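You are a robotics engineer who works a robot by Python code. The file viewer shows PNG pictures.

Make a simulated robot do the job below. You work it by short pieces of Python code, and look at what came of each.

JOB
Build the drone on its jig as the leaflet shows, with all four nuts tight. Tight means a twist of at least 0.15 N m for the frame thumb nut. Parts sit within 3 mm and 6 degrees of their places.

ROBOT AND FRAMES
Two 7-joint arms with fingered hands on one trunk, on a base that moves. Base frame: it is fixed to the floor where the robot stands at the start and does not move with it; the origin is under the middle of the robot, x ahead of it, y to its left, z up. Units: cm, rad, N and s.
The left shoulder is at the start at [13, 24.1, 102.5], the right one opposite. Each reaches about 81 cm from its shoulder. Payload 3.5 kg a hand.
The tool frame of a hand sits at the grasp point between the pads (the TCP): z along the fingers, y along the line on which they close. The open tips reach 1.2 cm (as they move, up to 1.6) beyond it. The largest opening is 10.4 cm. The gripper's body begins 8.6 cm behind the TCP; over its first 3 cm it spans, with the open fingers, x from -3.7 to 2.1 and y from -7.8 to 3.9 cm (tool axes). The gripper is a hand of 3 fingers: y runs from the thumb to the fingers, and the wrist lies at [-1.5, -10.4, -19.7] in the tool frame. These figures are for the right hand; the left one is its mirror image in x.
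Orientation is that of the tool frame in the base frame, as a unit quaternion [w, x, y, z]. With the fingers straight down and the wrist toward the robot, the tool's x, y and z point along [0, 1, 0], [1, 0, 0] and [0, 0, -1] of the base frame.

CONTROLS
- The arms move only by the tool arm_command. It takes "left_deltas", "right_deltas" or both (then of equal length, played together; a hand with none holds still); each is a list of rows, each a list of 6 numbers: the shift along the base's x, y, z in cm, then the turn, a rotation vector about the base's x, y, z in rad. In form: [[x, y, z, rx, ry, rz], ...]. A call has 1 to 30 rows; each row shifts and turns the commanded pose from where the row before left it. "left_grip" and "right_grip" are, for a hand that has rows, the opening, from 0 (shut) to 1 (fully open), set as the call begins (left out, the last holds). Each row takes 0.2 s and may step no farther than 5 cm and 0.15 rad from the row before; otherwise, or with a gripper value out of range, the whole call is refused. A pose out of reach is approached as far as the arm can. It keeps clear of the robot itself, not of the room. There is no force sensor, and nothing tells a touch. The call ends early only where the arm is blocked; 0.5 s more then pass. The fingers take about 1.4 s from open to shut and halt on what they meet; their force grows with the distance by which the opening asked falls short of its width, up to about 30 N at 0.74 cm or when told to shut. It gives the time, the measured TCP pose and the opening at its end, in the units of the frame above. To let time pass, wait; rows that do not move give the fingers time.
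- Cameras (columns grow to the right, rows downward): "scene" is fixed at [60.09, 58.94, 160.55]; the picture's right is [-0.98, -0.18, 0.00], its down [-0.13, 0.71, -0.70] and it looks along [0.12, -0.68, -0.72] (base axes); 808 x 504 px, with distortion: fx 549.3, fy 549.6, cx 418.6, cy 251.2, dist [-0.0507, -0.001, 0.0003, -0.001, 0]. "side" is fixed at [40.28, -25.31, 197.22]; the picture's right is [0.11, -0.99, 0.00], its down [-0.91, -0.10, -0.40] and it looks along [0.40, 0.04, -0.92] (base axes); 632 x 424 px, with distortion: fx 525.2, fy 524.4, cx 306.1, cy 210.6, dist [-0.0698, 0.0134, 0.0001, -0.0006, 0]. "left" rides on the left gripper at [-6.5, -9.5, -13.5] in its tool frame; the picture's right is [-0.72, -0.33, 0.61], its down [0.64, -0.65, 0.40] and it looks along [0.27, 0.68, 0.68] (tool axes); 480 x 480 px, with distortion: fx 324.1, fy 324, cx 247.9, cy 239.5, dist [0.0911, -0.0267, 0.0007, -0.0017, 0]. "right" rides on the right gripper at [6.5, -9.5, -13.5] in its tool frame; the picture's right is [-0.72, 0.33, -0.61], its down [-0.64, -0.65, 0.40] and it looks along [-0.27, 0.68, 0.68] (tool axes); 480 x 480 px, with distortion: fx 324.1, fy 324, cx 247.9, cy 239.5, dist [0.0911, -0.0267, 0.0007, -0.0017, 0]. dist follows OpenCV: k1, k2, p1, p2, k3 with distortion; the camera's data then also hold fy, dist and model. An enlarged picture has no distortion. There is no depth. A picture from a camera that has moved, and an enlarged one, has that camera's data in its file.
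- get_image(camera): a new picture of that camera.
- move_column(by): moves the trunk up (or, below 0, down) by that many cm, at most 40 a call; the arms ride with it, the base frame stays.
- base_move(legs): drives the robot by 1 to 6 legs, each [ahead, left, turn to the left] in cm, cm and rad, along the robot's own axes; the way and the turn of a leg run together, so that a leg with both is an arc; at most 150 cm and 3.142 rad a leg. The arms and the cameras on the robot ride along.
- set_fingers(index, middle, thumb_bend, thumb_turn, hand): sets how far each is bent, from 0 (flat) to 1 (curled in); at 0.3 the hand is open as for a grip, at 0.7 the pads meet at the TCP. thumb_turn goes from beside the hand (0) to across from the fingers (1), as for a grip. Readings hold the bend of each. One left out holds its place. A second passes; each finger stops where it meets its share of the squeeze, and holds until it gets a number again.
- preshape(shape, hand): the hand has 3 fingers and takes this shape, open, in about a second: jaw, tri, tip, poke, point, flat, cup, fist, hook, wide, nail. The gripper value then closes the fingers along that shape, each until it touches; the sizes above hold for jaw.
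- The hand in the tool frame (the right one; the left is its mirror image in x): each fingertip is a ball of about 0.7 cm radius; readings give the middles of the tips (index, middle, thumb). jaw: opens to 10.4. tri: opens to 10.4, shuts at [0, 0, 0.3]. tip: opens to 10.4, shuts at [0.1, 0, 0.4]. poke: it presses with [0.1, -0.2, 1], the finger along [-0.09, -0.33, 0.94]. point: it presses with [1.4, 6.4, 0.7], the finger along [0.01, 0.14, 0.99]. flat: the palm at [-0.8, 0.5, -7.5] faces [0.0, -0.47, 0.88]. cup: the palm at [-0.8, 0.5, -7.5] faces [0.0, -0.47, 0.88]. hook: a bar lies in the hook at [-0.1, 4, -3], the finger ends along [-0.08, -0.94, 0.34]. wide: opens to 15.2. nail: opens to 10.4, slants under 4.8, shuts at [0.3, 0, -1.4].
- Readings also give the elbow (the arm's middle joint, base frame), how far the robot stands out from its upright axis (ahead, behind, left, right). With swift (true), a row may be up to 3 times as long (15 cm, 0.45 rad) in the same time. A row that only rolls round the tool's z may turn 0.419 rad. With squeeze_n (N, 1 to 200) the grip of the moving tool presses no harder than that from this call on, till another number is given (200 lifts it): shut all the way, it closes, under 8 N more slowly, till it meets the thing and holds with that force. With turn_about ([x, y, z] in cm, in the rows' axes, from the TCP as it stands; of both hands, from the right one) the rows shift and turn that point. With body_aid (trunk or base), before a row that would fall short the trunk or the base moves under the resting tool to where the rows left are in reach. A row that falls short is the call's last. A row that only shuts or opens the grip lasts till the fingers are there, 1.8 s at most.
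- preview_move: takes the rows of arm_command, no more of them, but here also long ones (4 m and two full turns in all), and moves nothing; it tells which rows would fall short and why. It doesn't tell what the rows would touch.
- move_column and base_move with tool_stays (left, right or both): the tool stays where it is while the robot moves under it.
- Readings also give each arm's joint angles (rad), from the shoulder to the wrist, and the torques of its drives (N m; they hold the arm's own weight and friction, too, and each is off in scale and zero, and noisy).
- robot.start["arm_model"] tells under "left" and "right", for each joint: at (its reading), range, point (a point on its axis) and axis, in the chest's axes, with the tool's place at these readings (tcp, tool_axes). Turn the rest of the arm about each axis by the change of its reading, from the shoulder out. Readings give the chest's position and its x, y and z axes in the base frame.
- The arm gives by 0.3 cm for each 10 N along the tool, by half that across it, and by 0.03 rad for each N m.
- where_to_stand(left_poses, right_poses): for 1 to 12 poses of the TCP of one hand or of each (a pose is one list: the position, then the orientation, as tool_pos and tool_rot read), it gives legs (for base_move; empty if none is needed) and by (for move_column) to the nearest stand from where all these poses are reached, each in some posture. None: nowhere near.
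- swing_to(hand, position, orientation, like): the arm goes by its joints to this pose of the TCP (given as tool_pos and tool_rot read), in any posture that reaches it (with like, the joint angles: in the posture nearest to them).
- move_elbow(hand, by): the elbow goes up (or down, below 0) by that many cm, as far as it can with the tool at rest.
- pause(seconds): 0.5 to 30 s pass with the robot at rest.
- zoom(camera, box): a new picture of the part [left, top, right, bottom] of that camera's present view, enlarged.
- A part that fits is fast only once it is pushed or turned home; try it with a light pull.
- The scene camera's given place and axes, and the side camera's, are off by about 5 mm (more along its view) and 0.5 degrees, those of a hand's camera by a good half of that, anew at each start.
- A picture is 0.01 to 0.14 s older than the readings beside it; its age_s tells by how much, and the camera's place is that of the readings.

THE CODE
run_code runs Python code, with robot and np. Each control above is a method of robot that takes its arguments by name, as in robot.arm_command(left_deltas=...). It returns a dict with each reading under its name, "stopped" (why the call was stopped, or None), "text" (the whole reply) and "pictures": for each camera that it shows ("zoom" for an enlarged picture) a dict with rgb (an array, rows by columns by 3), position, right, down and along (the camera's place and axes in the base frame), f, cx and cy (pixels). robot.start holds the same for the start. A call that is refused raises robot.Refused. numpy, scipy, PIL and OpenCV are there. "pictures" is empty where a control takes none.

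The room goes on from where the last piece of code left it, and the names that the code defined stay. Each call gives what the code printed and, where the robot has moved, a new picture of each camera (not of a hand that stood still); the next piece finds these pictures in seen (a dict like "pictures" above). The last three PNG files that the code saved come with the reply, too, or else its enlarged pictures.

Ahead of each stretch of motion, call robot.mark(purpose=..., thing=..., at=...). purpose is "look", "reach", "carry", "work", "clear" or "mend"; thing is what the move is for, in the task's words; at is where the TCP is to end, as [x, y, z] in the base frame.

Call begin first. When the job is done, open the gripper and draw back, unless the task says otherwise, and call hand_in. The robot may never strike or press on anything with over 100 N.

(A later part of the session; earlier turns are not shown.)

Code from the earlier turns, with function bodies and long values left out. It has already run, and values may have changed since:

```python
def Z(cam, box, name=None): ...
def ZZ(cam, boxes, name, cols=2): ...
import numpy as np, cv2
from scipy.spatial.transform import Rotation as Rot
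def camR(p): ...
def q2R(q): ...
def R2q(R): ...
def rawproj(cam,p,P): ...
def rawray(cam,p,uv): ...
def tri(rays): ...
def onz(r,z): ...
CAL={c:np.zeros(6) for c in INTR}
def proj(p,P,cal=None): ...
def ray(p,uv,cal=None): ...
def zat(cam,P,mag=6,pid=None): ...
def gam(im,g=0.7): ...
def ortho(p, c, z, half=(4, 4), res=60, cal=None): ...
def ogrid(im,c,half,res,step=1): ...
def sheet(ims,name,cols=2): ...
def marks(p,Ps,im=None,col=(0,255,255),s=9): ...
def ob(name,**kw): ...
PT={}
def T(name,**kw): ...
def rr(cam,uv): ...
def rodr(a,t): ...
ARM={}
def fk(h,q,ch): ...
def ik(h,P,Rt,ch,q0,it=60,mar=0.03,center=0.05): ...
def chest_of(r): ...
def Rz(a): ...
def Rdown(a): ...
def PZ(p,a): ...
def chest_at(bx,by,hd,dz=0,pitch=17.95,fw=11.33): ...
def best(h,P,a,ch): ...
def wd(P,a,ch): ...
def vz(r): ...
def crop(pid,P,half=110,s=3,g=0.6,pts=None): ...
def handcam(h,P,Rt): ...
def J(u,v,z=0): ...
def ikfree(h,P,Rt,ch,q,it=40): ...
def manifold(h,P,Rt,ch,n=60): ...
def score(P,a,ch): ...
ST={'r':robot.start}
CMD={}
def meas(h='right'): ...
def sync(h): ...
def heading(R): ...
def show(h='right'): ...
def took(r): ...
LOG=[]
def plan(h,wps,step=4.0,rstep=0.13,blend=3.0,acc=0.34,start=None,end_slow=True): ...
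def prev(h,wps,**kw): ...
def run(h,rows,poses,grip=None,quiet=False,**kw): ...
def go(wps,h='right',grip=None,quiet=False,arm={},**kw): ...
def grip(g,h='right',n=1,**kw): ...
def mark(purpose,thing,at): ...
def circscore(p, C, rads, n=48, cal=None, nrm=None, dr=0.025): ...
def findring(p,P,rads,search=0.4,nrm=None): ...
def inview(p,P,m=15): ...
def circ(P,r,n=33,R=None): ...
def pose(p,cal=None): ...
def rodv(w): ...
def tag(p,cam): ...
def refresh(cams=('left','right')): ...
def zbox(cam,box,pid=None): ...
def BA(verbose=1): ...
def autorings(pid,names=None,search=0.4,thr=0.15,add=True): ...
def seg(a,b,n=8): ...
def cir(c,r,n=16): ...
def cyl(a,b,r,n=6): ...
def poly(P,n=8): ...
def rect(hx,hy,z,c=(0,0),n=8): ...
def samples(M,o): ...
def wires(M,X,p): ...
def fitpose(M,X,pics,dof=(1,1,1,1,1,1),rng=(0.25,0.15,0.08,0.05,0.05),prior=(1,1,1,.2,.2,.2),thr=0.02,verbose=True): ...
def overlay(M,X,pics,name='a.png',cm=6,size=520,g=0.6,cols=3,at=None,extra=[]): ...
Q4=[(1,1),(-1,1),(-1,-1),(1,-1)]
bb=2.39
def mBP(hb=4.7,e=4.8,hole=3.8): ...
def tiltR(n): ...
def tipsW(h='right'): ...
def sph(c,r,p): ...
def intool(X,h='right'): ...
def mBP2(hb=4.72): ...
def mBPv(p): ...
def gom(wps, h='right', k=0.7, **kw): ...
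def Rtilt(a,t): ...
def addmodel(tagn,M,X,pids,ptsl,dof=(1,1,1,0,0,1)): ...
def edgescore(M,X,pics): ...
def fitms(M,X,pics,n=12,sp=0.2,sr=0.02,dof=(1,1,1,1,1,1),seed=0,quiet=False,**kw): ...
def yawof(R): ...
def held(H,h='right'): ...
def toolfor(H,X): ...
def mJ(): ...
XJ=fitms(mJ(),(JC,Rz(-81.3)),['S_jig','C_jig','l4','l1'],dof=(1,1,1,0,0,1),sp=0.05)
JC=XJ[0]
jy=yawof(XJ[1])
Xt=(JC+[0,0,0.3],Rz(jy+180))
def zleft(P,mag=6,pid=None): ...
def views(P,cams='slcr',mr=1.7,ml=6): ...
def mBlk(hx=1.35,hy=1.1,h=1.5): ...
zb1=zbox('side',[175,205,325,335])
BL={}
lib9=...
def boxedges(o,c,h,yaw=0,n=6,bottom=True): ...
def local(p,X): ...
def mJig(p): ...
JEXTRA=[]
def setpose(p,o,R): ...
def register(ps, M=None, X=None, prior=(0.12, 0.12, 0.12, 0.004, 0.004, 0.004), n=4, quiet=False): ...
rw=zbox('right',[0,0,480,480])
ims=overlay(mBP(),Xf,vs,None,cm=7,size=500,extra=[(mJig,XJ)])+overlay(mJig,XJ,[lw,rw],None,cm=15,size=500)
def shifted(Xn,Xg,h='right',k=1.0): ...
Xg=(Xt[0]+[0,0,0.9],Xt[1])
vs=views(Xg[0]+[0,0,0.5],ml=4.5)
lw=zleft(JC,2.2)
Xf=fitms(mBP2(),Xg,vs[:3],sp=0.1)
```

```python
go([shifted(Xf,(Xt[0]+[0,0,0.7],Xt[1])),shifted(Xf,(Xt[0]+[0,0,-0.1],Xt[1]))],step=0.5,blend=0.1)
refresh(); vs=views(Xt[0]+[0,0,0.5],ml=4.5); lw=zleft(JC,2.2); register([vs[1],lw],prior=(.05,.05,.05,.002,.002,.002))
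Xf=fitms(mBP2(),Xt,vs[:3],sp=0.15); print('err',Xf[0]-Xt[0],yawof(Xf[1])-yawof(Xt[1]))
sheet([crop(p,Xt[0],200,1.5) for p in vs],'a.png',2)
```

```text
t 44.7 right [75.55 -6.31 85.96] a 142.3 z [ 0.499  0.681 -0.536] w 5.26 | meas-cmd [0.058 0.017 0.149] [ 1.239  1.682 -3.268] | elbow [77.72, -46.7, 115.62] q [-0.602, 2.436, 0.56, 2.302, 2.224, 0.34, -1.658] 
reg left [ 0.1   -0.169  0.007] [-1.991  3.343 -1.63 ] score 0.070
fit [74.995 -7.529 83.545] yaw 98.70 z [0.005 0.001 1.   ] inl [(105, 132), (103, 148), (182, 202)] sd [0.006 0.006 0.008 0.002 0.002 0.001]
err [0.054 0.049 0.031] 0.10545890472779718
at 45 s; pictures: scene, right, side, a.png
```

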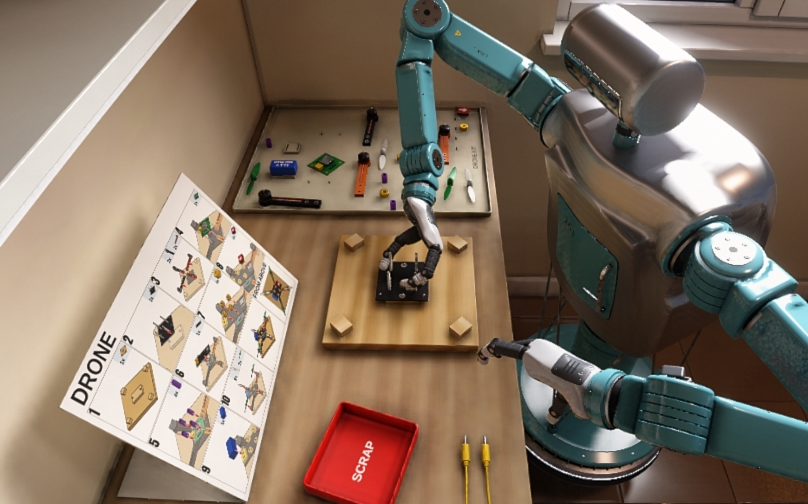

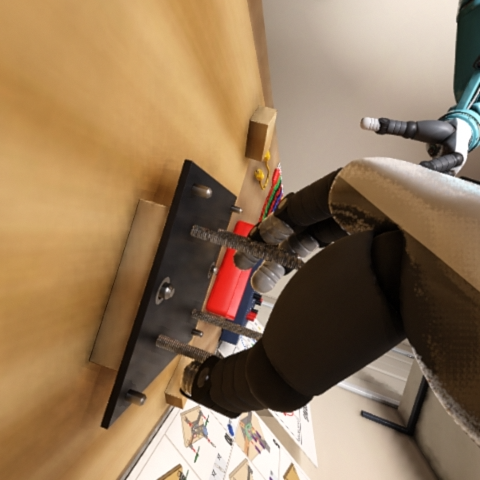

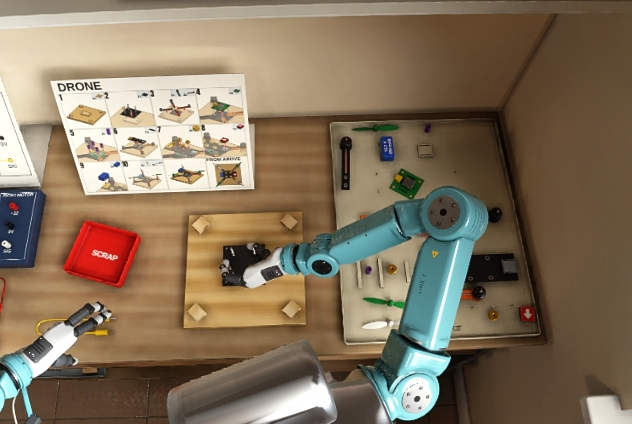

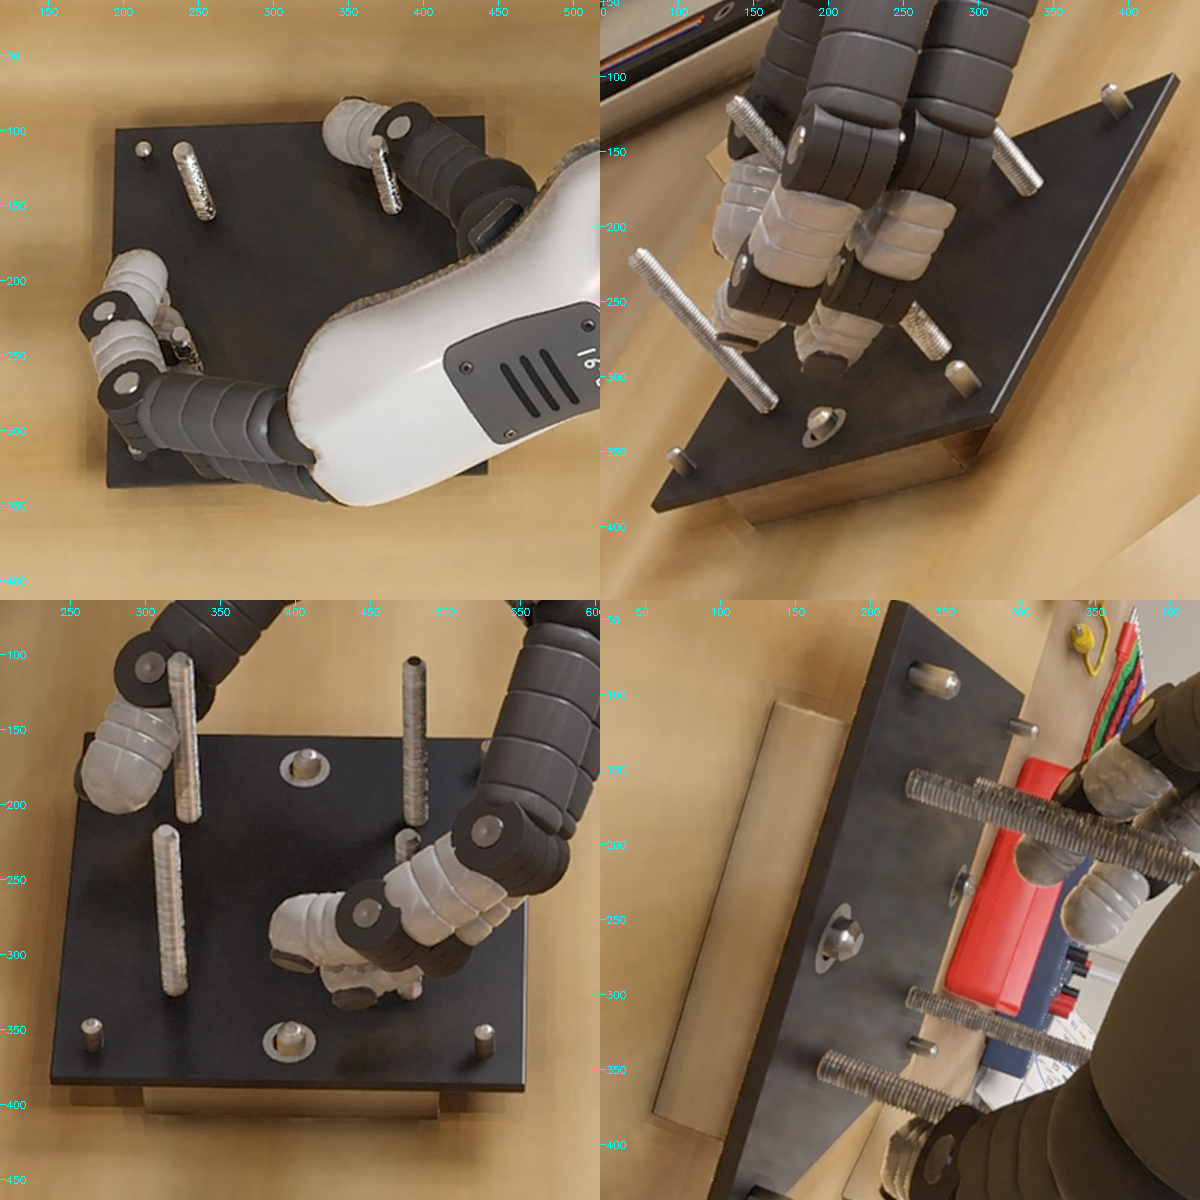

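```python
P,Rc=CMD['right']; mark('clear','base plate',P+[0,0,11])
grip(0.85)
go([(P+[0,0,6],Rc),(P+[3,-6,12],Rtilt(125,-35))],step=3)
refresh(); vs=views(Xt[0]+[0,0,0.5],'slc',ml=4.5); lw=zleft(JC,2.2); register([vs[1],lw],prior=(.05,.05,.05,.002,.002,.002))
XB=fitms(mBP(),Xf,[vs[0],vs[2]],sp=0.05,dof=(1,1,1,0,0,1)); print('err',XB[0]-Xt[0],yawof(XB[1])-yawof(Xt[1]))
ims=overlay(mBP(),XB,vs,None,cm=7,size=500)
AW=0.95; AH=0.9
def mArm(p,X=None,full=True):
    M=[cir((0,0,0),0.275,12),cir((0,0,0),0.475,20),cir((2.2,0,0),0.225,12),cir((2.2,0,0),0.42,20)]
    M+=[seg((-0.9,s*AW,0),(10,s*AW,0),20) for s in(1,-1)]+[seg((-0.9,-AW,0),(-0.9,AW,0),5)]
    M+=[cir((11.6,0,1.9),1.38,20),cyl((11.6,0,0.7),(11.6,0,1.7),1.4,4),cyl((11.6,0,2.1),(11.6,0,2.55),0.23,3)]
    return M
XA={}
for k in ['O1','O2','B1','B2']:
    d=PT[k+'b']-PT[k+'a']; XA[k]=fitms(mArm,(PT[k+'a'],Rz(np.degrees(np.arctan2(d[1],d[0])))),['S_'+k,'C_'+k],dof=(1,1,1,0,0,1),sp=0.03,n=5)
ims+=overlay(mArm,XA['O1'],['S_O1','C_O1','r7'],None,cm=7.5,size=500,at=XA['O1'][0]+5.5*XA['O1'][1][:,0]); sheet(ims,'a.png',3)
```

```text
t 46.2 right [75.61 -6.11 85.88] a 142.3 z [ 0.499  0.68  -0.537] w 8.72 | meas-cmd [0.118 0.217 0.069] [-1.19   0.469 -2.535] | elbow [77.9, -46.6, 115.3] q [-0.607, 2.438, 0.564, 2.297, 2.22, 0.339, -1.656] 
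  tips [[0.6, 5.12, 0.46], [-1.06, 5.07, 0.38], [-0.03, -5.26, 0.39]] [0.36, 0.36, 0.37, 0.98]
t 48.2 right [ 78.36 -12.21  97.87] a 125.0 z [ 0.466  0.325 -0.823] w 8.7 | meas-cmd [-0.132  0.117  0.059] [-4.39   4.462 -0.171] | elbow [70.46, -52.75, 122.76] q [-0.077, 2.368, 0.6, 2.185, 2.421, -0.38, -1.103] 
reg left [ 0.344 -0.177 -0.112] [-1.081  1.611 -3.025] score 0.084
fit [74.999 -7.511 83.541] yaw 98.72 z [0.005 0.001 1.   ] inl [(185, 208), (181, 224)] sd [0.004 0.005 0.011 0.001]
err [0.059 0.067 0.027] 0.12459992785422003
fit [ 90.418 -34.078  81.208] yaw -81.47 z [0. 0. 1.] inl [(120, 141), (129, 132)] sd [0.009 0.01  0.015 0.001]
fit [ 73.002 -49.564  81.216] yaw -81.31 z [0. 0. 1.] inl [(127, 137), (123, 132)] sd [0.008 0.011 0.015 0.001]
fit [ 98.896 -28.795  81.22 ] yaw 4.29 z [0. 0. 1.] inl [(125, 143), (127, 130)] sd [0.009 0.011 0.012 0.002]
fit [ 93.557 -53.913  81.213] yaw -83.59 z [0. 0. 1.] inl [(130, 138), (124, 126)] sd [0.01  0.012 0.016 0.001]
at 48 s; pictures: scene, right, side, a.png
```

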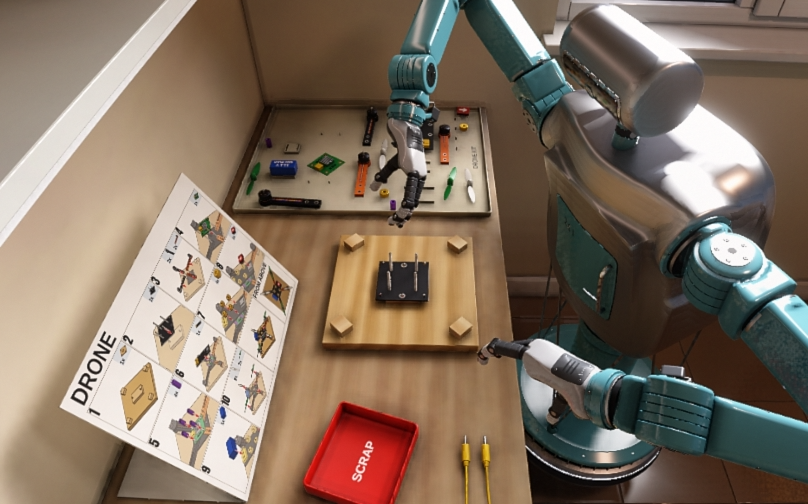

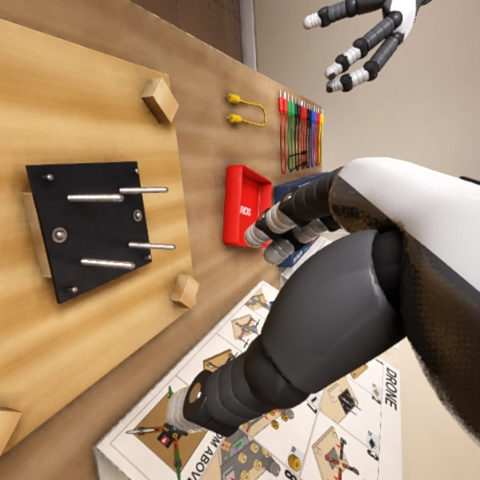

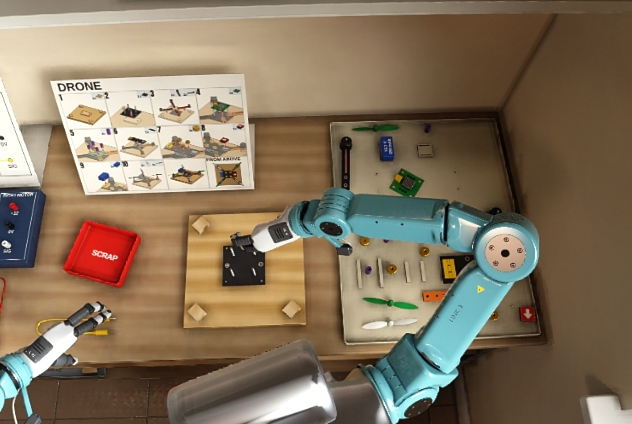

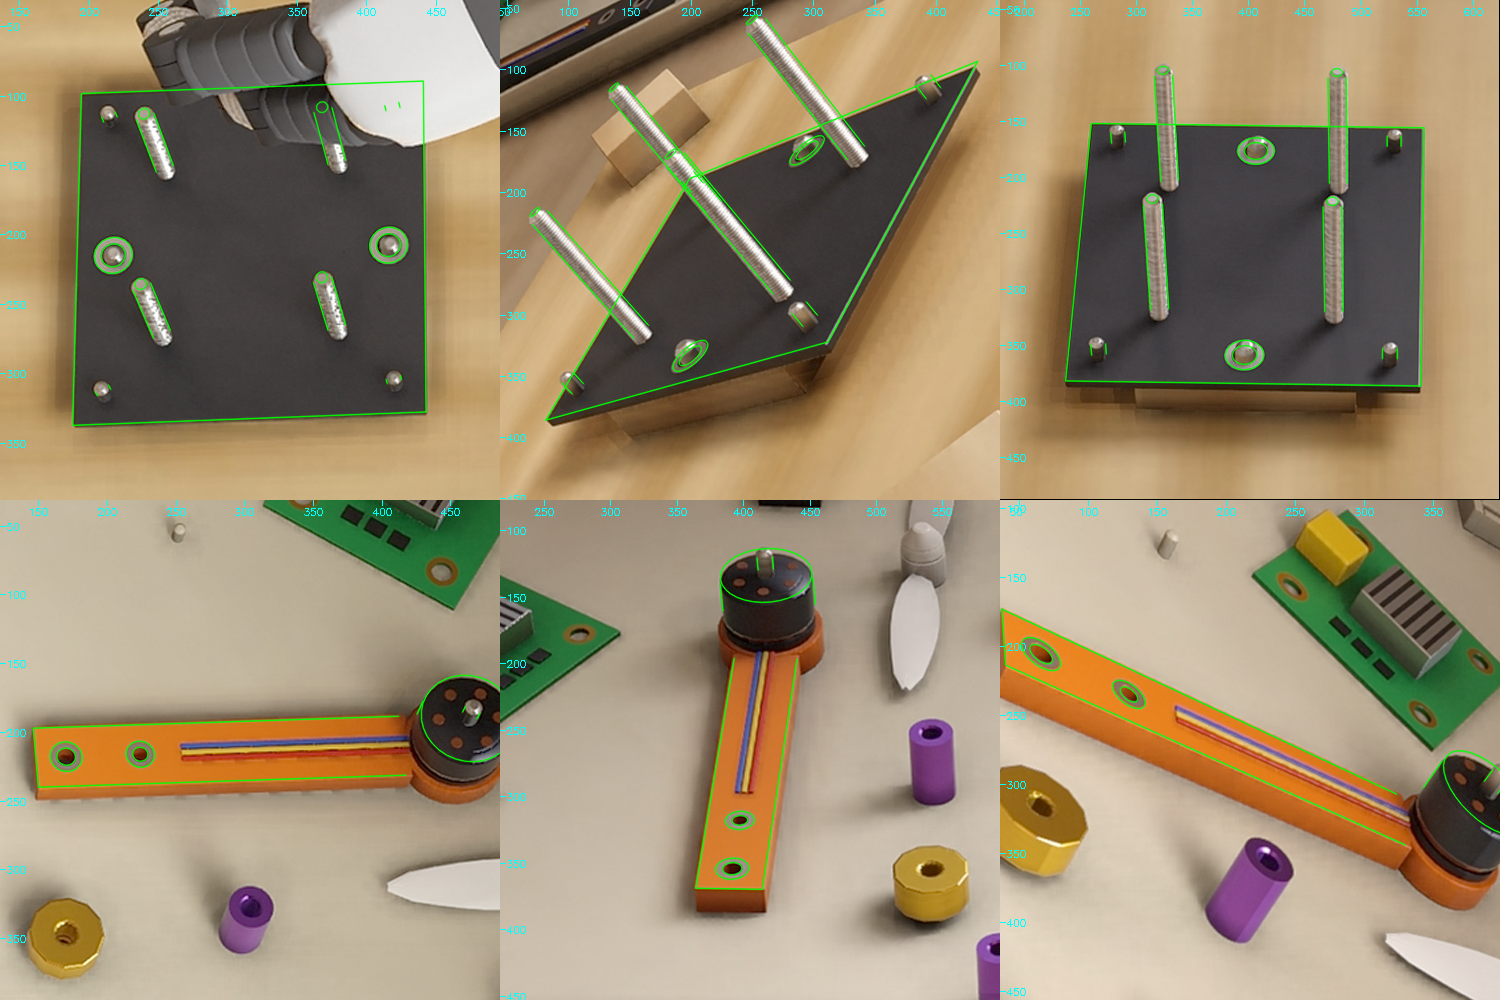

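```python
JC=XB[0]-[0,0,0.3]; jy=yawof(XB[1])-180; XJ=(JC,Rz(jy)); U=XJ[1][:,0]; V=XJ[1][:,1]; XB=(XB[0],Rz(jy))
GR=5.7
def armgrasp(X,side=1):
    a=yawof(X[1])+90*side; R=Rdown(a); return X[0]+GR*X[1][:,0]+0.12*R[:,0]+[0,0,0.25],R
Pg,Rg=armgrasp(XA['B2']); mark('reach','black arm',Pg)
r=took(robot.base_move(legs=[[3.0,3.7,0]],tool_stays='left')); print(r['robot x, y, heading'],r['left_tool_pos'],r['stands out'],r['stopped']); sync('right')
ch=chest_of(r); print('shoulder',(ch[1]@[2,-24.05,0]+ch[0])@np.c_[U,V])
Ph=Pg+[0,0,9]
M=[m for m in manifold('right',Ph,Rg,ch) if m[0]>0.05 and m[2][4]>0]; M.sort(key=lambda m:m[3][2])
for m in M[::max(1,len(M)//10)]: print('  ',round(m[0],2),m[1],m[2].round(2),m[3].round(1),round(m[3]@U,1))
q1=min(M,key=lambda m:abs(m[3][2]-108))[2]; q0=np.array(r['right_joint angles'])
for s in np.linspace(0,1,9):
    p,R,pts,_=fk('right',q0+s*(q1-q0),ch); print(p.round(),pts[3].round(),round(pts[3]@U),pts[5].round())
```

```text
[27.91, -22.91, 0.54] [53.34, 18.41, 95.07] [53.5, 24.0, 60.9, 51.4] None
shoulder [43.872 45.424]
   0.09 1 [ 2.88  2.02 -1.84  1.73  1.17 -1.62  0.05] [ 61.7 -63.4  93.2] 72.1
   0.4 1 [ 2.56  2.   -1.68  1.73  1.29 -1.48  0.1 ] [ 59.9 -64.9  96.1] 73.2
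   0.57 2 [ 2.25  1.99 -1.51  1.73  1.39 -1.34  0.13] [ 58.5 -65.8  99.3] 73.9
   0.53 2 [ 1.77  2.03 -1.27  1.73  1.56 -1.12  0.16] [ 56.9 -66.2 104.7] 74.1
   0.48 2 [ 1.47  2.09 -1.14  1.73  1.69 -0.96  0.15] [ 56.3 -65.8 108.8] 73.5
   0.4 2 [ 1.18  2.17 -1.06  1.73  1.87 -0.78  0.1 ] [ 56.3 -64.5 113.2] 72.2
   0.32 2 [ 0.94  2.25 -1.02  1.73  2.09 -0.62 -0.01] [ 56.9 -62.4 117.3] 70.3
   0.24 2 [ 0.76  2.33 -1.01  1.73  2.36 -0.5  -0.19] [ 58.  -60.2 120.3] 68.3
   0.18 2 [ 0.62  2.39 -1.02  1.73  2.65 -0.42 -0.41] [ 59.1 -58.2 122.3] 66.5
   0.09 2 [ 0.43  2.47 -1.05  1.73  0.08  0.39  2.27] [ 61.3 -54.7 124.7] 63.4
[79. -7. 98.] [ 71. -48. 123.] 58 [ 77. -22. 115.]
[ 86. -13. 100.] [ 68. -51. 123.] 61 [ 80. -26. 117.]
[ 91. -21. 102.] [ 65. -54. 123.] 63 [ 82. -32. 119.]
[ 94. -29. 103.] [ 63. -57. 122.] 66 [ 83. -37. 120.]
[ 96. -37. 103.] [ 61. -59. 120.] 68 [ 84. -43. 120.]
[ 97. -44. 101.] [ 59. -62. 118.] 70 [ 84. -49. 119.]
[ 96. -51.  99.] [ 57. -64. 115.] 71 [ 84. -55. 117.]
[ 95. -56.  95.] [ 57. -65. 112.] 73 [ 84. -59. 114.]
[ 94. -59.  90.] [ 56. -66. 109.] 74 [ 84. -62. 110.]
at 50 s; pictures: scene, right, side
```

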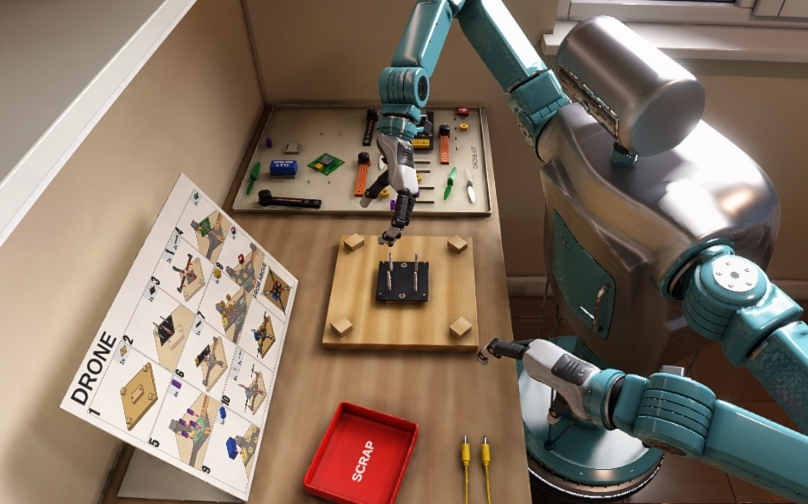

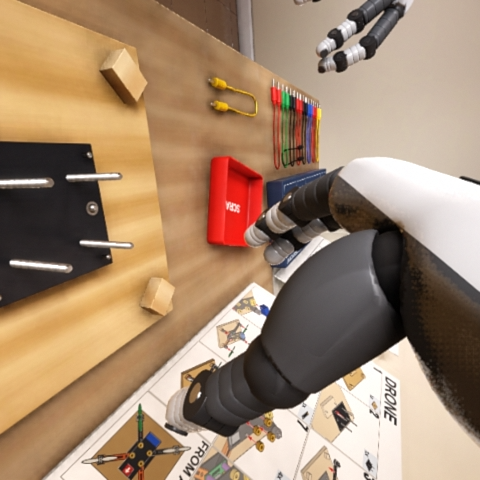

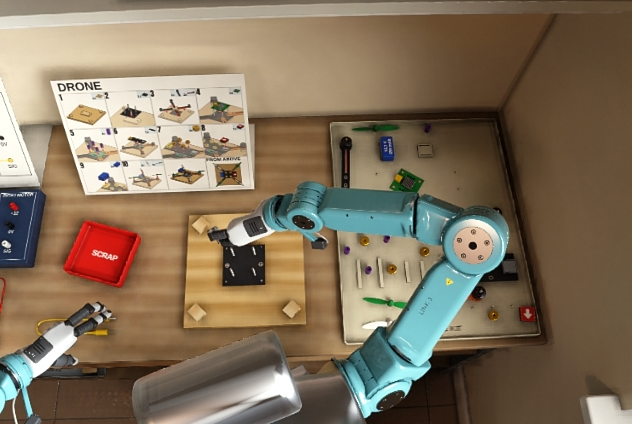

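```python
def simpath(q,poses,ch,h='right',w=np.ones(7),kc=0.0,pw=3,sub=2):
    m=ARM[h]; mid=(m['lo']+m['hi'])/2; half=(m['hi']-m['lo'])/2; q=np.array(q,float); out=[]; Wi=np.diag(1/w)
    for i in range(1,len(poses)):
        for s in range(1,sub+1):
            f=s/sub; P=poses[i-1][0]*(1-f)+poses[i][0]*f; Rt=rodv(f*Rot.from_matrix(poses[i][1]@poses[i-1][1].T).as_rotvec())@poses[i-1][1]
            for it in range(3):
                p,R,pts,axs=fk(h,q,ch); e=np.r_[(P-p)/100,Rot.from_matrix(Rt@R.T).as_rotvec()]; Jm=np.r_[np.cross(axs,p-pts).T/100,axs.T]
                Ji=Wi@Jm.T@np.linalg.inv(Jm@Wi@Jm.T+1e-6*np.eye(6)); x=(q-mid)/half
                q=q+Ji@e+(it==0)*(np.eye(7)-Ji@Jm)@(-kc*np.sign(x)*abs(x)**pw)
        out.append((q.copy(),fk(h,q,ch)[2][3]))
    return out
pairs=[]
for a,b in zip(LOG[:-1],LOG[1:]):
    qa,qb=np.array(a['right_joint angles']),np.array(b['right_joint angles'])
    if np.abs(qa-qb).max()>0.25 and np.linalg.norm(np.array(a['right_tool_pos'])-b['right_tool_pos'])>1 and a['robot x, y, heading'][:2]==b['robot x, y, heading'][:2]: pairs.append((a,b))
pairs.insert(0,(robot.start,LOG[0]))
for a,b in pairs:
    rows,poses=plan('right',[(b['right_tool_pos'],q2R(b['right_tool_rot']))],start=(np.array(a['right_tool_pos']),q2R(a['right_tool_rot'])))
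    print(a['time_s'],'actual',np.array(b['right_elbow']).round(),'from',np.array(a['right_elbow']).round(),[simpath(a['right_joint angles'],poses,chest_of(a),kc=kc,pw=pw)[-1][1].round().tolist() for kc,pw in ((0,1),(0.02,1),(0.05,1),(0.05,5))])
```

```text
0.0 actual [ 26. -51. 105.] from [ 21. -53. 107.] [[26.0, -52.0, 105.0], [26.0, -51.0, 104.0], [27.0, -51.0, 103.0], [25.0, -52.0, 105.0]]
16.1 actual [ 68. -66. 103.] from [ 72. -63. 102.] [[68.0, -67.0, 103.0], [68.0, -67.0, 104.0], [68.0, -67.0, 104.0], [68.0, -67.0, 103.0]]
38.1 actual [ 77. -47. 118.] from [ 70. -57. 120.] [[72.0, -39.0, 124.0], [74.0, -42.0, 122.0], [74.0, -43.0, 122.0], [75.0, -44.0, 121.0]]
46.2 actual [ 70. -53. 123.] from [ 78. -47. 115.] [[69.0, -52.0, 125.0], [70.0, -52.0, 124.0], [71.0, -53.0, 122.0], [70.0, -52.0, 124.0]]
at 50 s; pictures: none, as the robot has not moved
```

```python
def armgoal(a,b):
    ang=jy+np.degrees(np.arctan2(b,a)); return XB[0]+bb*(a*U+b*V)+[0,0,AH],Rz(ang)
def elb(wps,q=None,start=None,every=3,ch=None,**kw):
    rows,poses=plan('right',wps,start=start,**kw); o=simpath(ST['r']['right_joint angles'] if q is None else q,poses,ch or chest_of(ST['r']),kc=0.04,pw=1)
    E=np.array([e for q,e in o]); Qs=np.array([q for q,e in o]); m=ARM['right']
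    print('elbow min z %.0f max u %.0f end'%(E[:,2].min(),(E@U).max()),E[-1].round(),'min margins',np.minimum(Qs-m['lo'],m['hi']-Qs).min(0).round(2),'q end',Qs[-1].round(2)); return Qs[-1]
def rel(X,P,R): return R.T@(X[0]-P),R.T@X[1]
Ha=rel(XA['B2'],Pg,Rg); Pp,Rp=toolfor(Ha,armgoal(-1,1)); print(Pp,heading(Rp))
for z in (104,108,112):
    q1=min(M,key=lambda m:abs(m[3][2]-z))[2]
    qq=elb([(Pg,Rg)],q1,(Ph,Rg))
    qq=elb([(Pg+[0,0,8],Rg),(Pp+[0,0,9],Rp),(Pp,Rp)],qq,(Pg,Rg))
```

```text
[80.302 -0.288 84.691] 143.71666829290993
elbow min z 105 max u 74 end [ 57. -66. 106.] min margins [1.22 0.51 1.08 0.75 1.3  0.93 2.8 ] q end [ 1.61  2.05 -1.49  1.76  1.54 -0.76  0.2 ]
elbow min z 95 max u 74 end [ 80. -30.  95.] min margins [1.26 0.49 1.13 0.48 0.95 0.24 1.95] q end [ 1.55  0.37 -0.91  1.33  1.71 -1.69 -1.05]
elbow min z 109 max u 74 end [ 57. -66. 109.] min margins [1.51 0.47 1.18 0.75 1.17 1.09 2.8 ] q end [ 1.39  2.07 -1.39  1.76  1.63 -0.64  0.2 ]
elbow min z 94 max u 73 end [ 80. -29.  94.] min margins [1.28 0.46 1.22 0.48 0.93 0.22 1.95] q end [ 1.53  0.36 -0.89  1.33  1.68 -1.71 -1.05]
elbow min z 110 max u 73 end [ 58. -65. 110.] min margins [1.65 0.44 1.23 0.75 1.1  1.17 2.81] q end [ 1.28  2.08 -1.34  1.76  1.68 -0.59  0.19]
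elbow min z 94 max u 73 end [ 80. -29.  94.] min margins [1.28 0.44 1.27 0.48 0.91 0.21 1.95] q end [ 1.53  0.36 -0.87  1.33  1.68 -1.72 -1.05]
at 50 s; pictures: none, as the robot has not moved
```

```python
q1=min(M,key=lambda m:abs(m[3][2]-109))[2]
r=took(robot.swing_to(hand='right',position=[float(x) for x in Ph],orientation=R2q(Rg),like=[float(x) for x in q1])); CMD['right']=(Ph,Rg); show()
go([(Pg+[0,0,2.5],Rg)],grip=0.36,step=2.5); print(ST['r']['right_fingertips'])
refresh(); Cn=XA['B2'][0]+4*XA['B2'][1][:,0]; p1=zat('right',Cn,1.5)
Xh=fitms(mArm,XA['B2'],[p1],dof=(1,1,1,0,0,1),sp=0.1,prior=(.15,.15,.15,.02,.02,.02)); print(Xh[0]-XA['B2'][0],intool(Xh)[0])
overlay(mArm,Xh,[p1],cm=8,size=600,at=Cn)
```

```text
t 53.1 right [ 94.28 -59.41  90.4 ] a 6.5 z [ 0.003  0.    -1.   ] w 8.69 | meas-cmd [ 0.1    0.048 -0.063] [ 0.158 -2.824  1.329] | elbow [56.15, -65.94, 109.19] q [1.436, 2.094, -1.134, 1.74, 1.698, -0.934, 0.155] 
t 54.6 right [ 94.26 -59.58  83.87] a 6.5 z [ 0.004 -0.001 -1.   ] w 3.65 | meas-cmd [ 0.08  -0.122 -0.093] [-1.175 -4.315  1.329] | elbow [56.75, -65.92, 108.56] q [1.424, 2.079, -1.33, 1.766, 1.639, -0.728, 0.185] 
[[0.66, 2.57, 0.41], [-1.16, 2.49, 0.35], [-0.07, -2.53, 0.31]]
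fit [ 93.571 -53.794  81.104] yaw -83.49 z [0. 0. 1.] inl [(102, 105)] sd [0.034 0.009 0.054 0.003]
[ 0.013  0.118 -0.109] [ 5.831 -0.043  2.757]
at 55 s; pictures: scene, right, side, a.png
```

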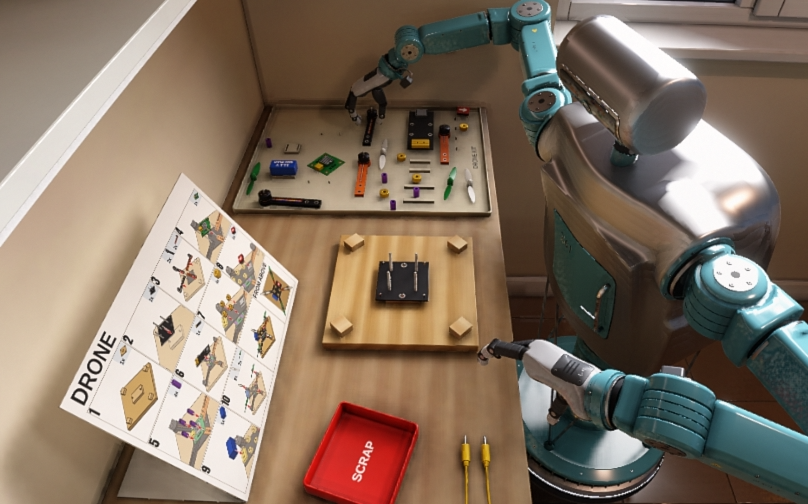

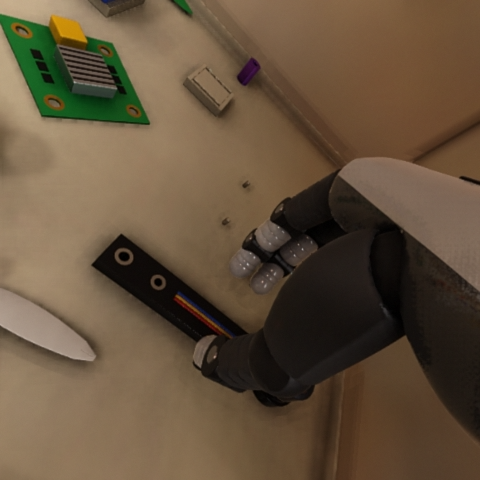

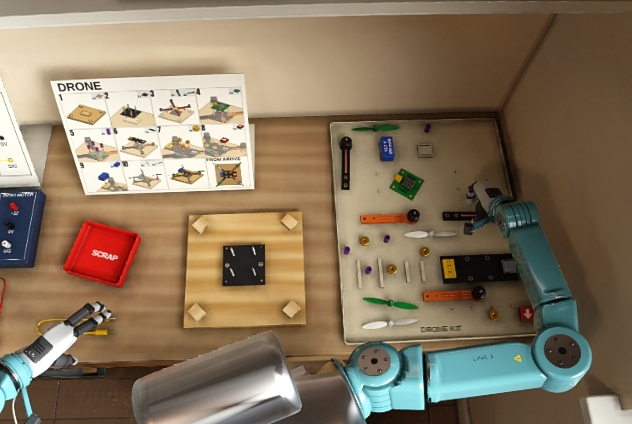

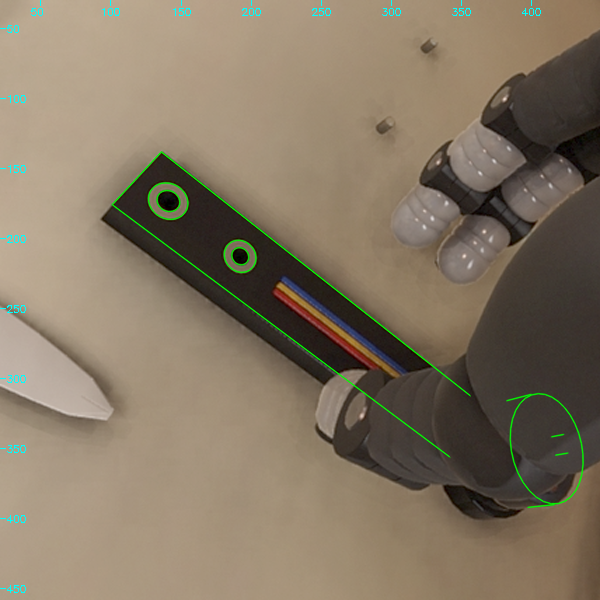

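```python
def toolshift(Xn,H,h='right',rot=False):
    # commanded pose at which the thing seen at Xn (frame of the readings) lies at H[0] in the tool frame
    p,R=meas(h); P,Rc=CMD[h]; return P+(Xn[0]-R@np.array(H))-p,Rc
go([toolshift(Xh,[5.83,0,0.26])],step=1.5); r=ST['r']; print(r['right_fingertips'],r['right_joint torques'])
r=grip(0.05,squeeze_n=15)
P,Rc=CMD['right']; mark('carry','black arm',Pp); go([(P+[0,0,3],Rc)],step=1.5)
refresh(); Xp=(Xh[0]+[0,0,3],Xh[1]); Cn=Xp[0]+4*Xp[1][:,0]; p1=zat('right',Cn,1.5); p2=zat('scene',Cn,6)
Xh=fitms(mArm,Xp,[p1],sp=0.1,prior=(.3,.3,.3,.1,.1,.1)); Ha=intool(Xh); print(Ha)
overlay(mArm,Xh,[p1,p2],cm=8,size=600,at=Cn)
```

```text
t 55.7 right [ 94.32 -59.56  81.66] a 6.5 z [ 0.006  0.    -1.   ] w 3.78 | meas-cmd [ 0.172 -0.096  0.194] [ 0.316 -5.648  1.329] | elbow [56.96, -65.88, 108.31] q [1.412, 2.059, -1.396, 1.765, 1.611, -0.651, 0.206] 
[[0.58, 2.63, 0.39], [-1.11, 2.58, 0.43], [0.05, -2.68, 0.29]] [-0.53, 5.7, 5.06, -1.07, 0.09, 0.26, -0.05]
t 56.9 right [ 94.18 -59.53  81.66] a 6.5 z [-0.001 -0.001 -1.   ] w 1.4 | meas-cmd [ 0.032 -0.066  0.194] [-1.491  1.333  1.329] | elbow [57.22, -66.18, 108.35] q [1.41, 2.061, -1.393, 1.763, 1.616, -0.658, 0.202] 
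  tips [[0.55, 1.22, 0.39], [-1.11, 1.33, 0.25], [0.01, -1.77, 0.36]] [0.66, 0.66, 0.63, 1.0]
t 58.1 right [ 94.01 -59.47  84.6 ] a 6.5 z [ 0.    -0.003 -1.   ] w 1.33 | meas-cmd [-0.138 -0.006  0.134] [-2.824 -0.158  1.329] | elbow [56.62, -65.95, 108.66] q [1.438, 2.086, -1.311, 1.773, 1.642, -0.761, 0.185] 
fit [ 93.413 -53.814  84.344] yaw -83.06 z [-0.014 -0.052  0.999] inl [(112, 113)] sd [0.068 0.009 0.102 0.009 0.014 0.006]
(array([5.688, 0.045, 0.24 ]), array([[-0.999,  0.007, -0.053],
       [ 0.008,  1.   , -0.019],
       [ 0.052, -0.02 , -0.998]]))
at 58 s; pictures: scene, right, side, a.png
```

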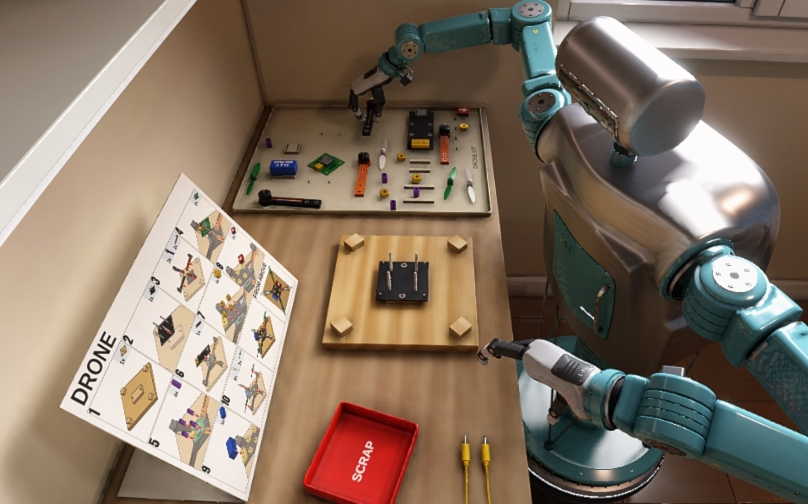

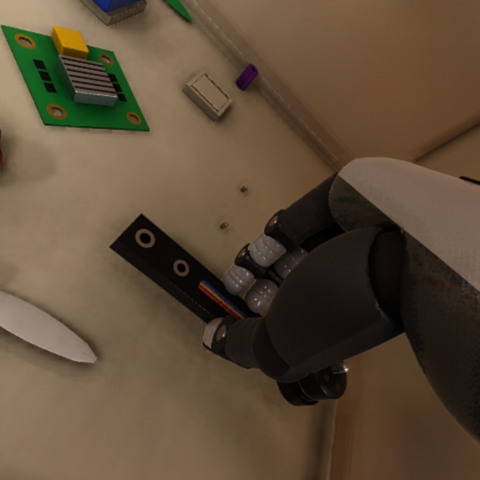

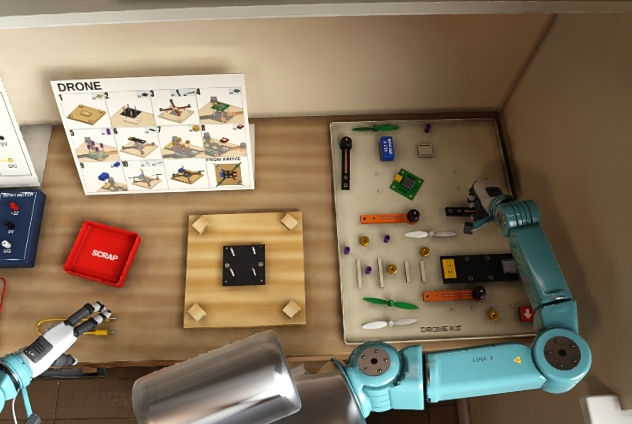

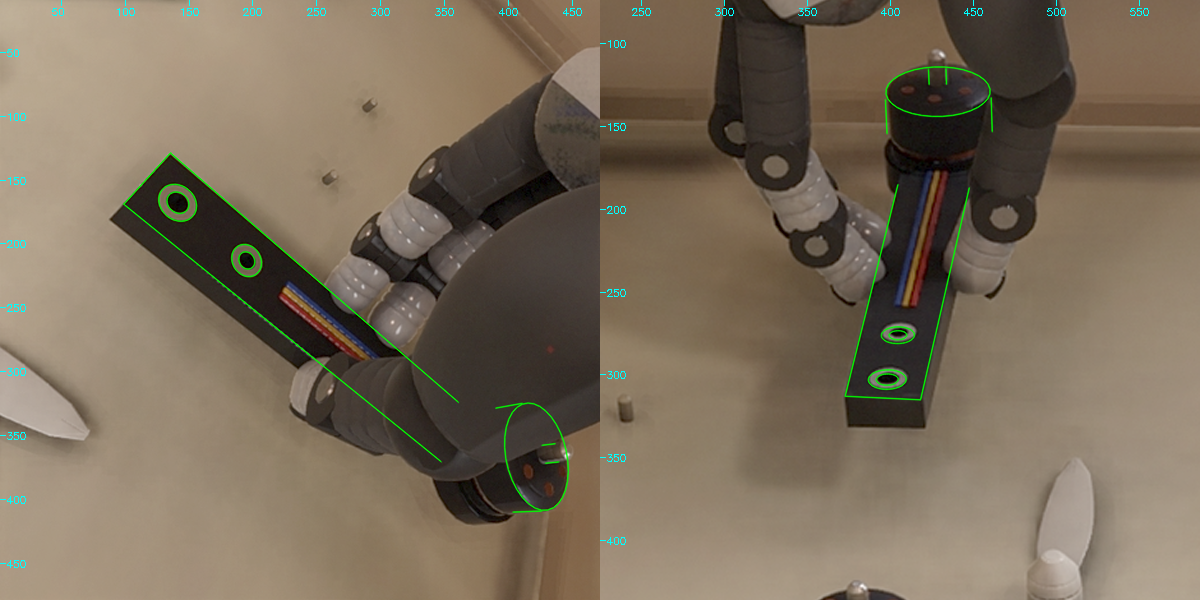

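```python
Xh=fitms(mArm,Xh,[p1,p2],sp=0.05,prior=(.3,.3,.3,.1,.1,.1)); Ha=intool(Xh)
XG=armgoal(-1,1); HOV=5.4
Pp,Rp=toolfor(Ha,XG); P,Rc=CMD['right']
W=[([P[0]-1,P[1]+2,92],Rc),(Pp+[0,0,8.5],Rp),(Pp+[0,0,HOV],Rp)]
r=prev('right',W+[(Pp,Rp)]); elb(W+[(Pp,Rp)])
def look(P,cams='slcr',mr=1.6,ml=4.5,regr=True):
    refresh(); vs=views(P,cams,mr=mr,ml=ml); out=dict(zip(cams,vs))
    if 'l' in cams:
        lb=zleft(JC+[0,0,2],4.5); register([out['l'],lb],mBase,XB,prior=(.15,.15,.15,.002,.002,.002),quiet=False)
    if 'r' in cams and regr:
        rb=zat('right',JC+[0,0,2],1.5); register([out['r'],rb],mBase,XB,prior=(.15,.15,.15,.004,.004,.004),quiet=False)
    return out
def mBase(p): return mBP()
if 'short' not in r['text']:
    go(W); Xp=held(Ha); Cn=Xp[0]+4*Xp[1][:,0]; v=look(Cn)
    Xh=fitms(mArm,Xp,list(v.values()),sp=0.1,prior=(.3,.3,.3,.1,.1,.1)); print('err',Xh[0]-XG[0],yawof(Xh[1])-yawof(XG[1]))
    overlay(mArm,Xh,list(v.values()),cm=8,size=640,at=Cn,cols=2,extra=[(mBP2(),XB)])
```

```text
fit [ 93.376 -53.814  84.402] yaw -82.95 z [-0.006 -0.053  0.999] inl [(111, 113), (118, 128)] sd [0.011 0.009 0.014 0.003 0.01  0.002]
25 rows: every row is in reach
elbow min z 94 max u 74 end [ 80. -30.  94.] min margins [1.28 0.44 1.3  0.44 0.96 0.24 1.96] q end [ 1.52  0.38 -0.88  1.39  1.66 -1.67 -1.04]
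t 63.2 right [80.41 -0.42 90.14] a 143.1 z [ 0.045  0.036 -0.998] w 1.45 | meas-cmd [ 0.005 -0.172 -0.195] [-0.963 -2.269 -0.806] | elbow [81.35, -31.13, 99.52] q [1.719, 0.433, -1.033, 1.367, 1.847, -1.627, -1.005] 
reg left [ 0.224 -0.114 -0.127] [-2.894 -7.623  0.24 ] score 0.131
reg right [-0.105  0.013 -0.026] [6.364 5.792 2.587] score 0.080
fit [77.339 -5.118 89.839] yaw 54.79 z [-0.034  0.068  0.997] inl [(73, 91), (60, 78), (34, 49), (92, 100)] sd [0.008 0.007 0.009 0.005 0.007 0.002]
err [ 0.339 -0.332  5.399] 1.0691917174578407
at 63 s; pictures: scene, right, side, a.png
```

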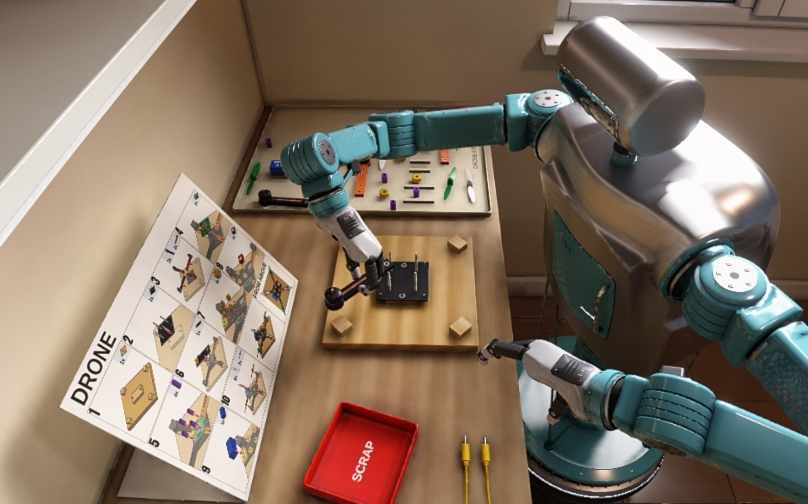

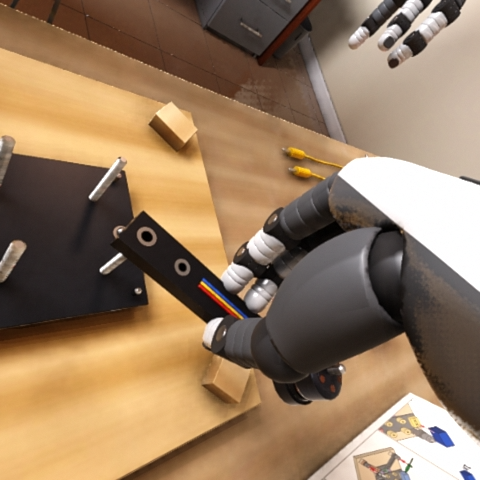

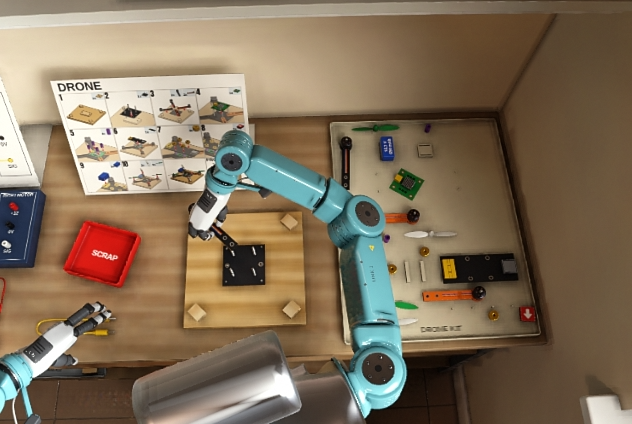

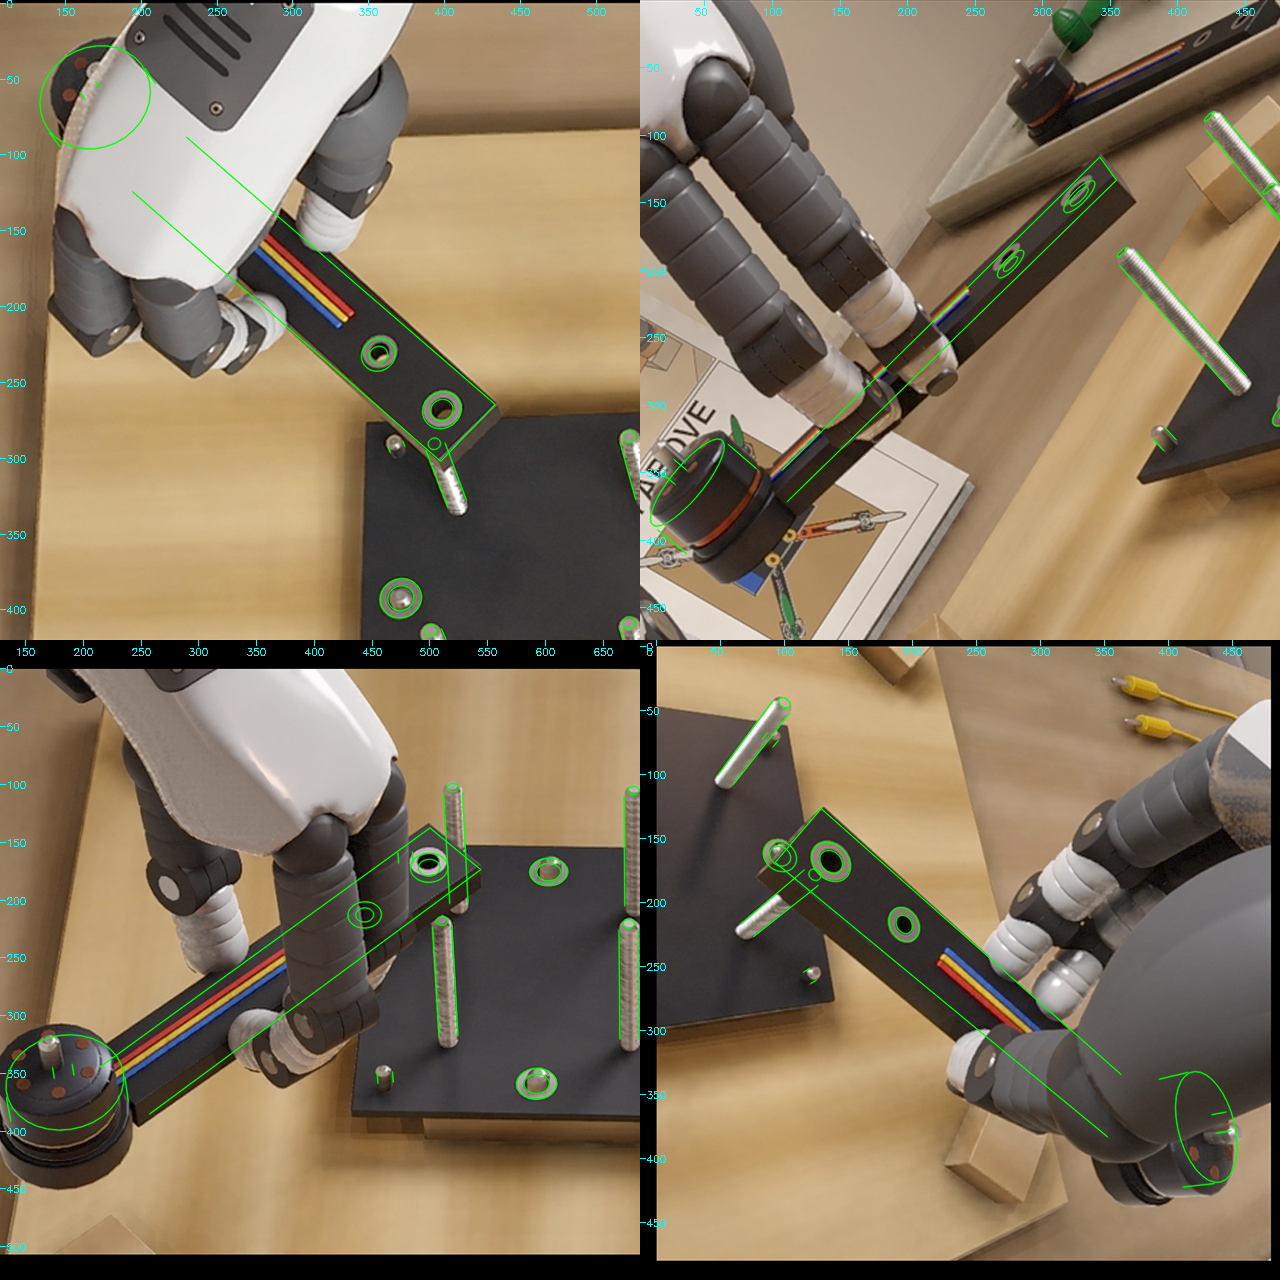

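```python
def mArmX(X):
    def f(p):
        o=local(p,X); M=[cir((0,0,0),0.275,12),cir((0,0,0),0.475,20),cir((2.2,0,0),0.225,12),cir((2.2,0,0),0.42,20)]
        M+=[e for e in boxedges(o,(4.6,0,-AH/2),(5.5,AW,AH/2),0,18) if not (e[1][0]>10 and e[2][0]>10)]
        M+=[cir((11.6,0,MT),1.33,20),cyl((11.6,0,0.6),(11.6,0,MT-0.15),1.4,4),cyl((11.6,0,MT+0.1),(11.6,0,MT+0.7),0.24,4),cyl((11.6,0,-0.85),(11.6,0,-0.05),1.55,3),cir((11.6,0,MT+0.95),0.12,6)]
        return M
    return f
MT=2.0
X=XA['O1']; Cm=X[0]+11.6*X[1][:,0]+[0,0,1]
ims=overlay(mArmX(X),X,['r7','C_O1','r5'],None,cm=2.6,size=500,at=Cm)
X=XA['B2']; ims+=overlay(mArmX(X),X,['r5','C_B2','S_B2'],None,cm=2.6,size=500,at=X[0]+11.6*X[1][:,0]+[0,0,1]); sheet(ims,'b.png',3)
vs=list(v.values()); Xh=fitms(mArmX(Xh),Xh,vs,n=30,sp=0.08,sr=0.04,prior=(.3,.3,.3,.1,.1,.1)); print('err',Xh[0]-XG[0],yawof(Xh[1])-yawof(XG[1]))
overlay(mArmX(Xh),Xh,vs,cm=8,size=640,at=Cn,cols=2)
```

```text
fit [77.365 -5.176 89.974] yaw 53.54 z [-0.018  0.044  0.999] inl [(110, 123), (139, 153), (96, 112), (112, 117)] sd [0.006 0.005 0.006 0.003 0.004 0.001]
err [ 0.366 -0.39   5.533] -0.17356642248955012
at 63 s; pictures: b.png, a.png
```

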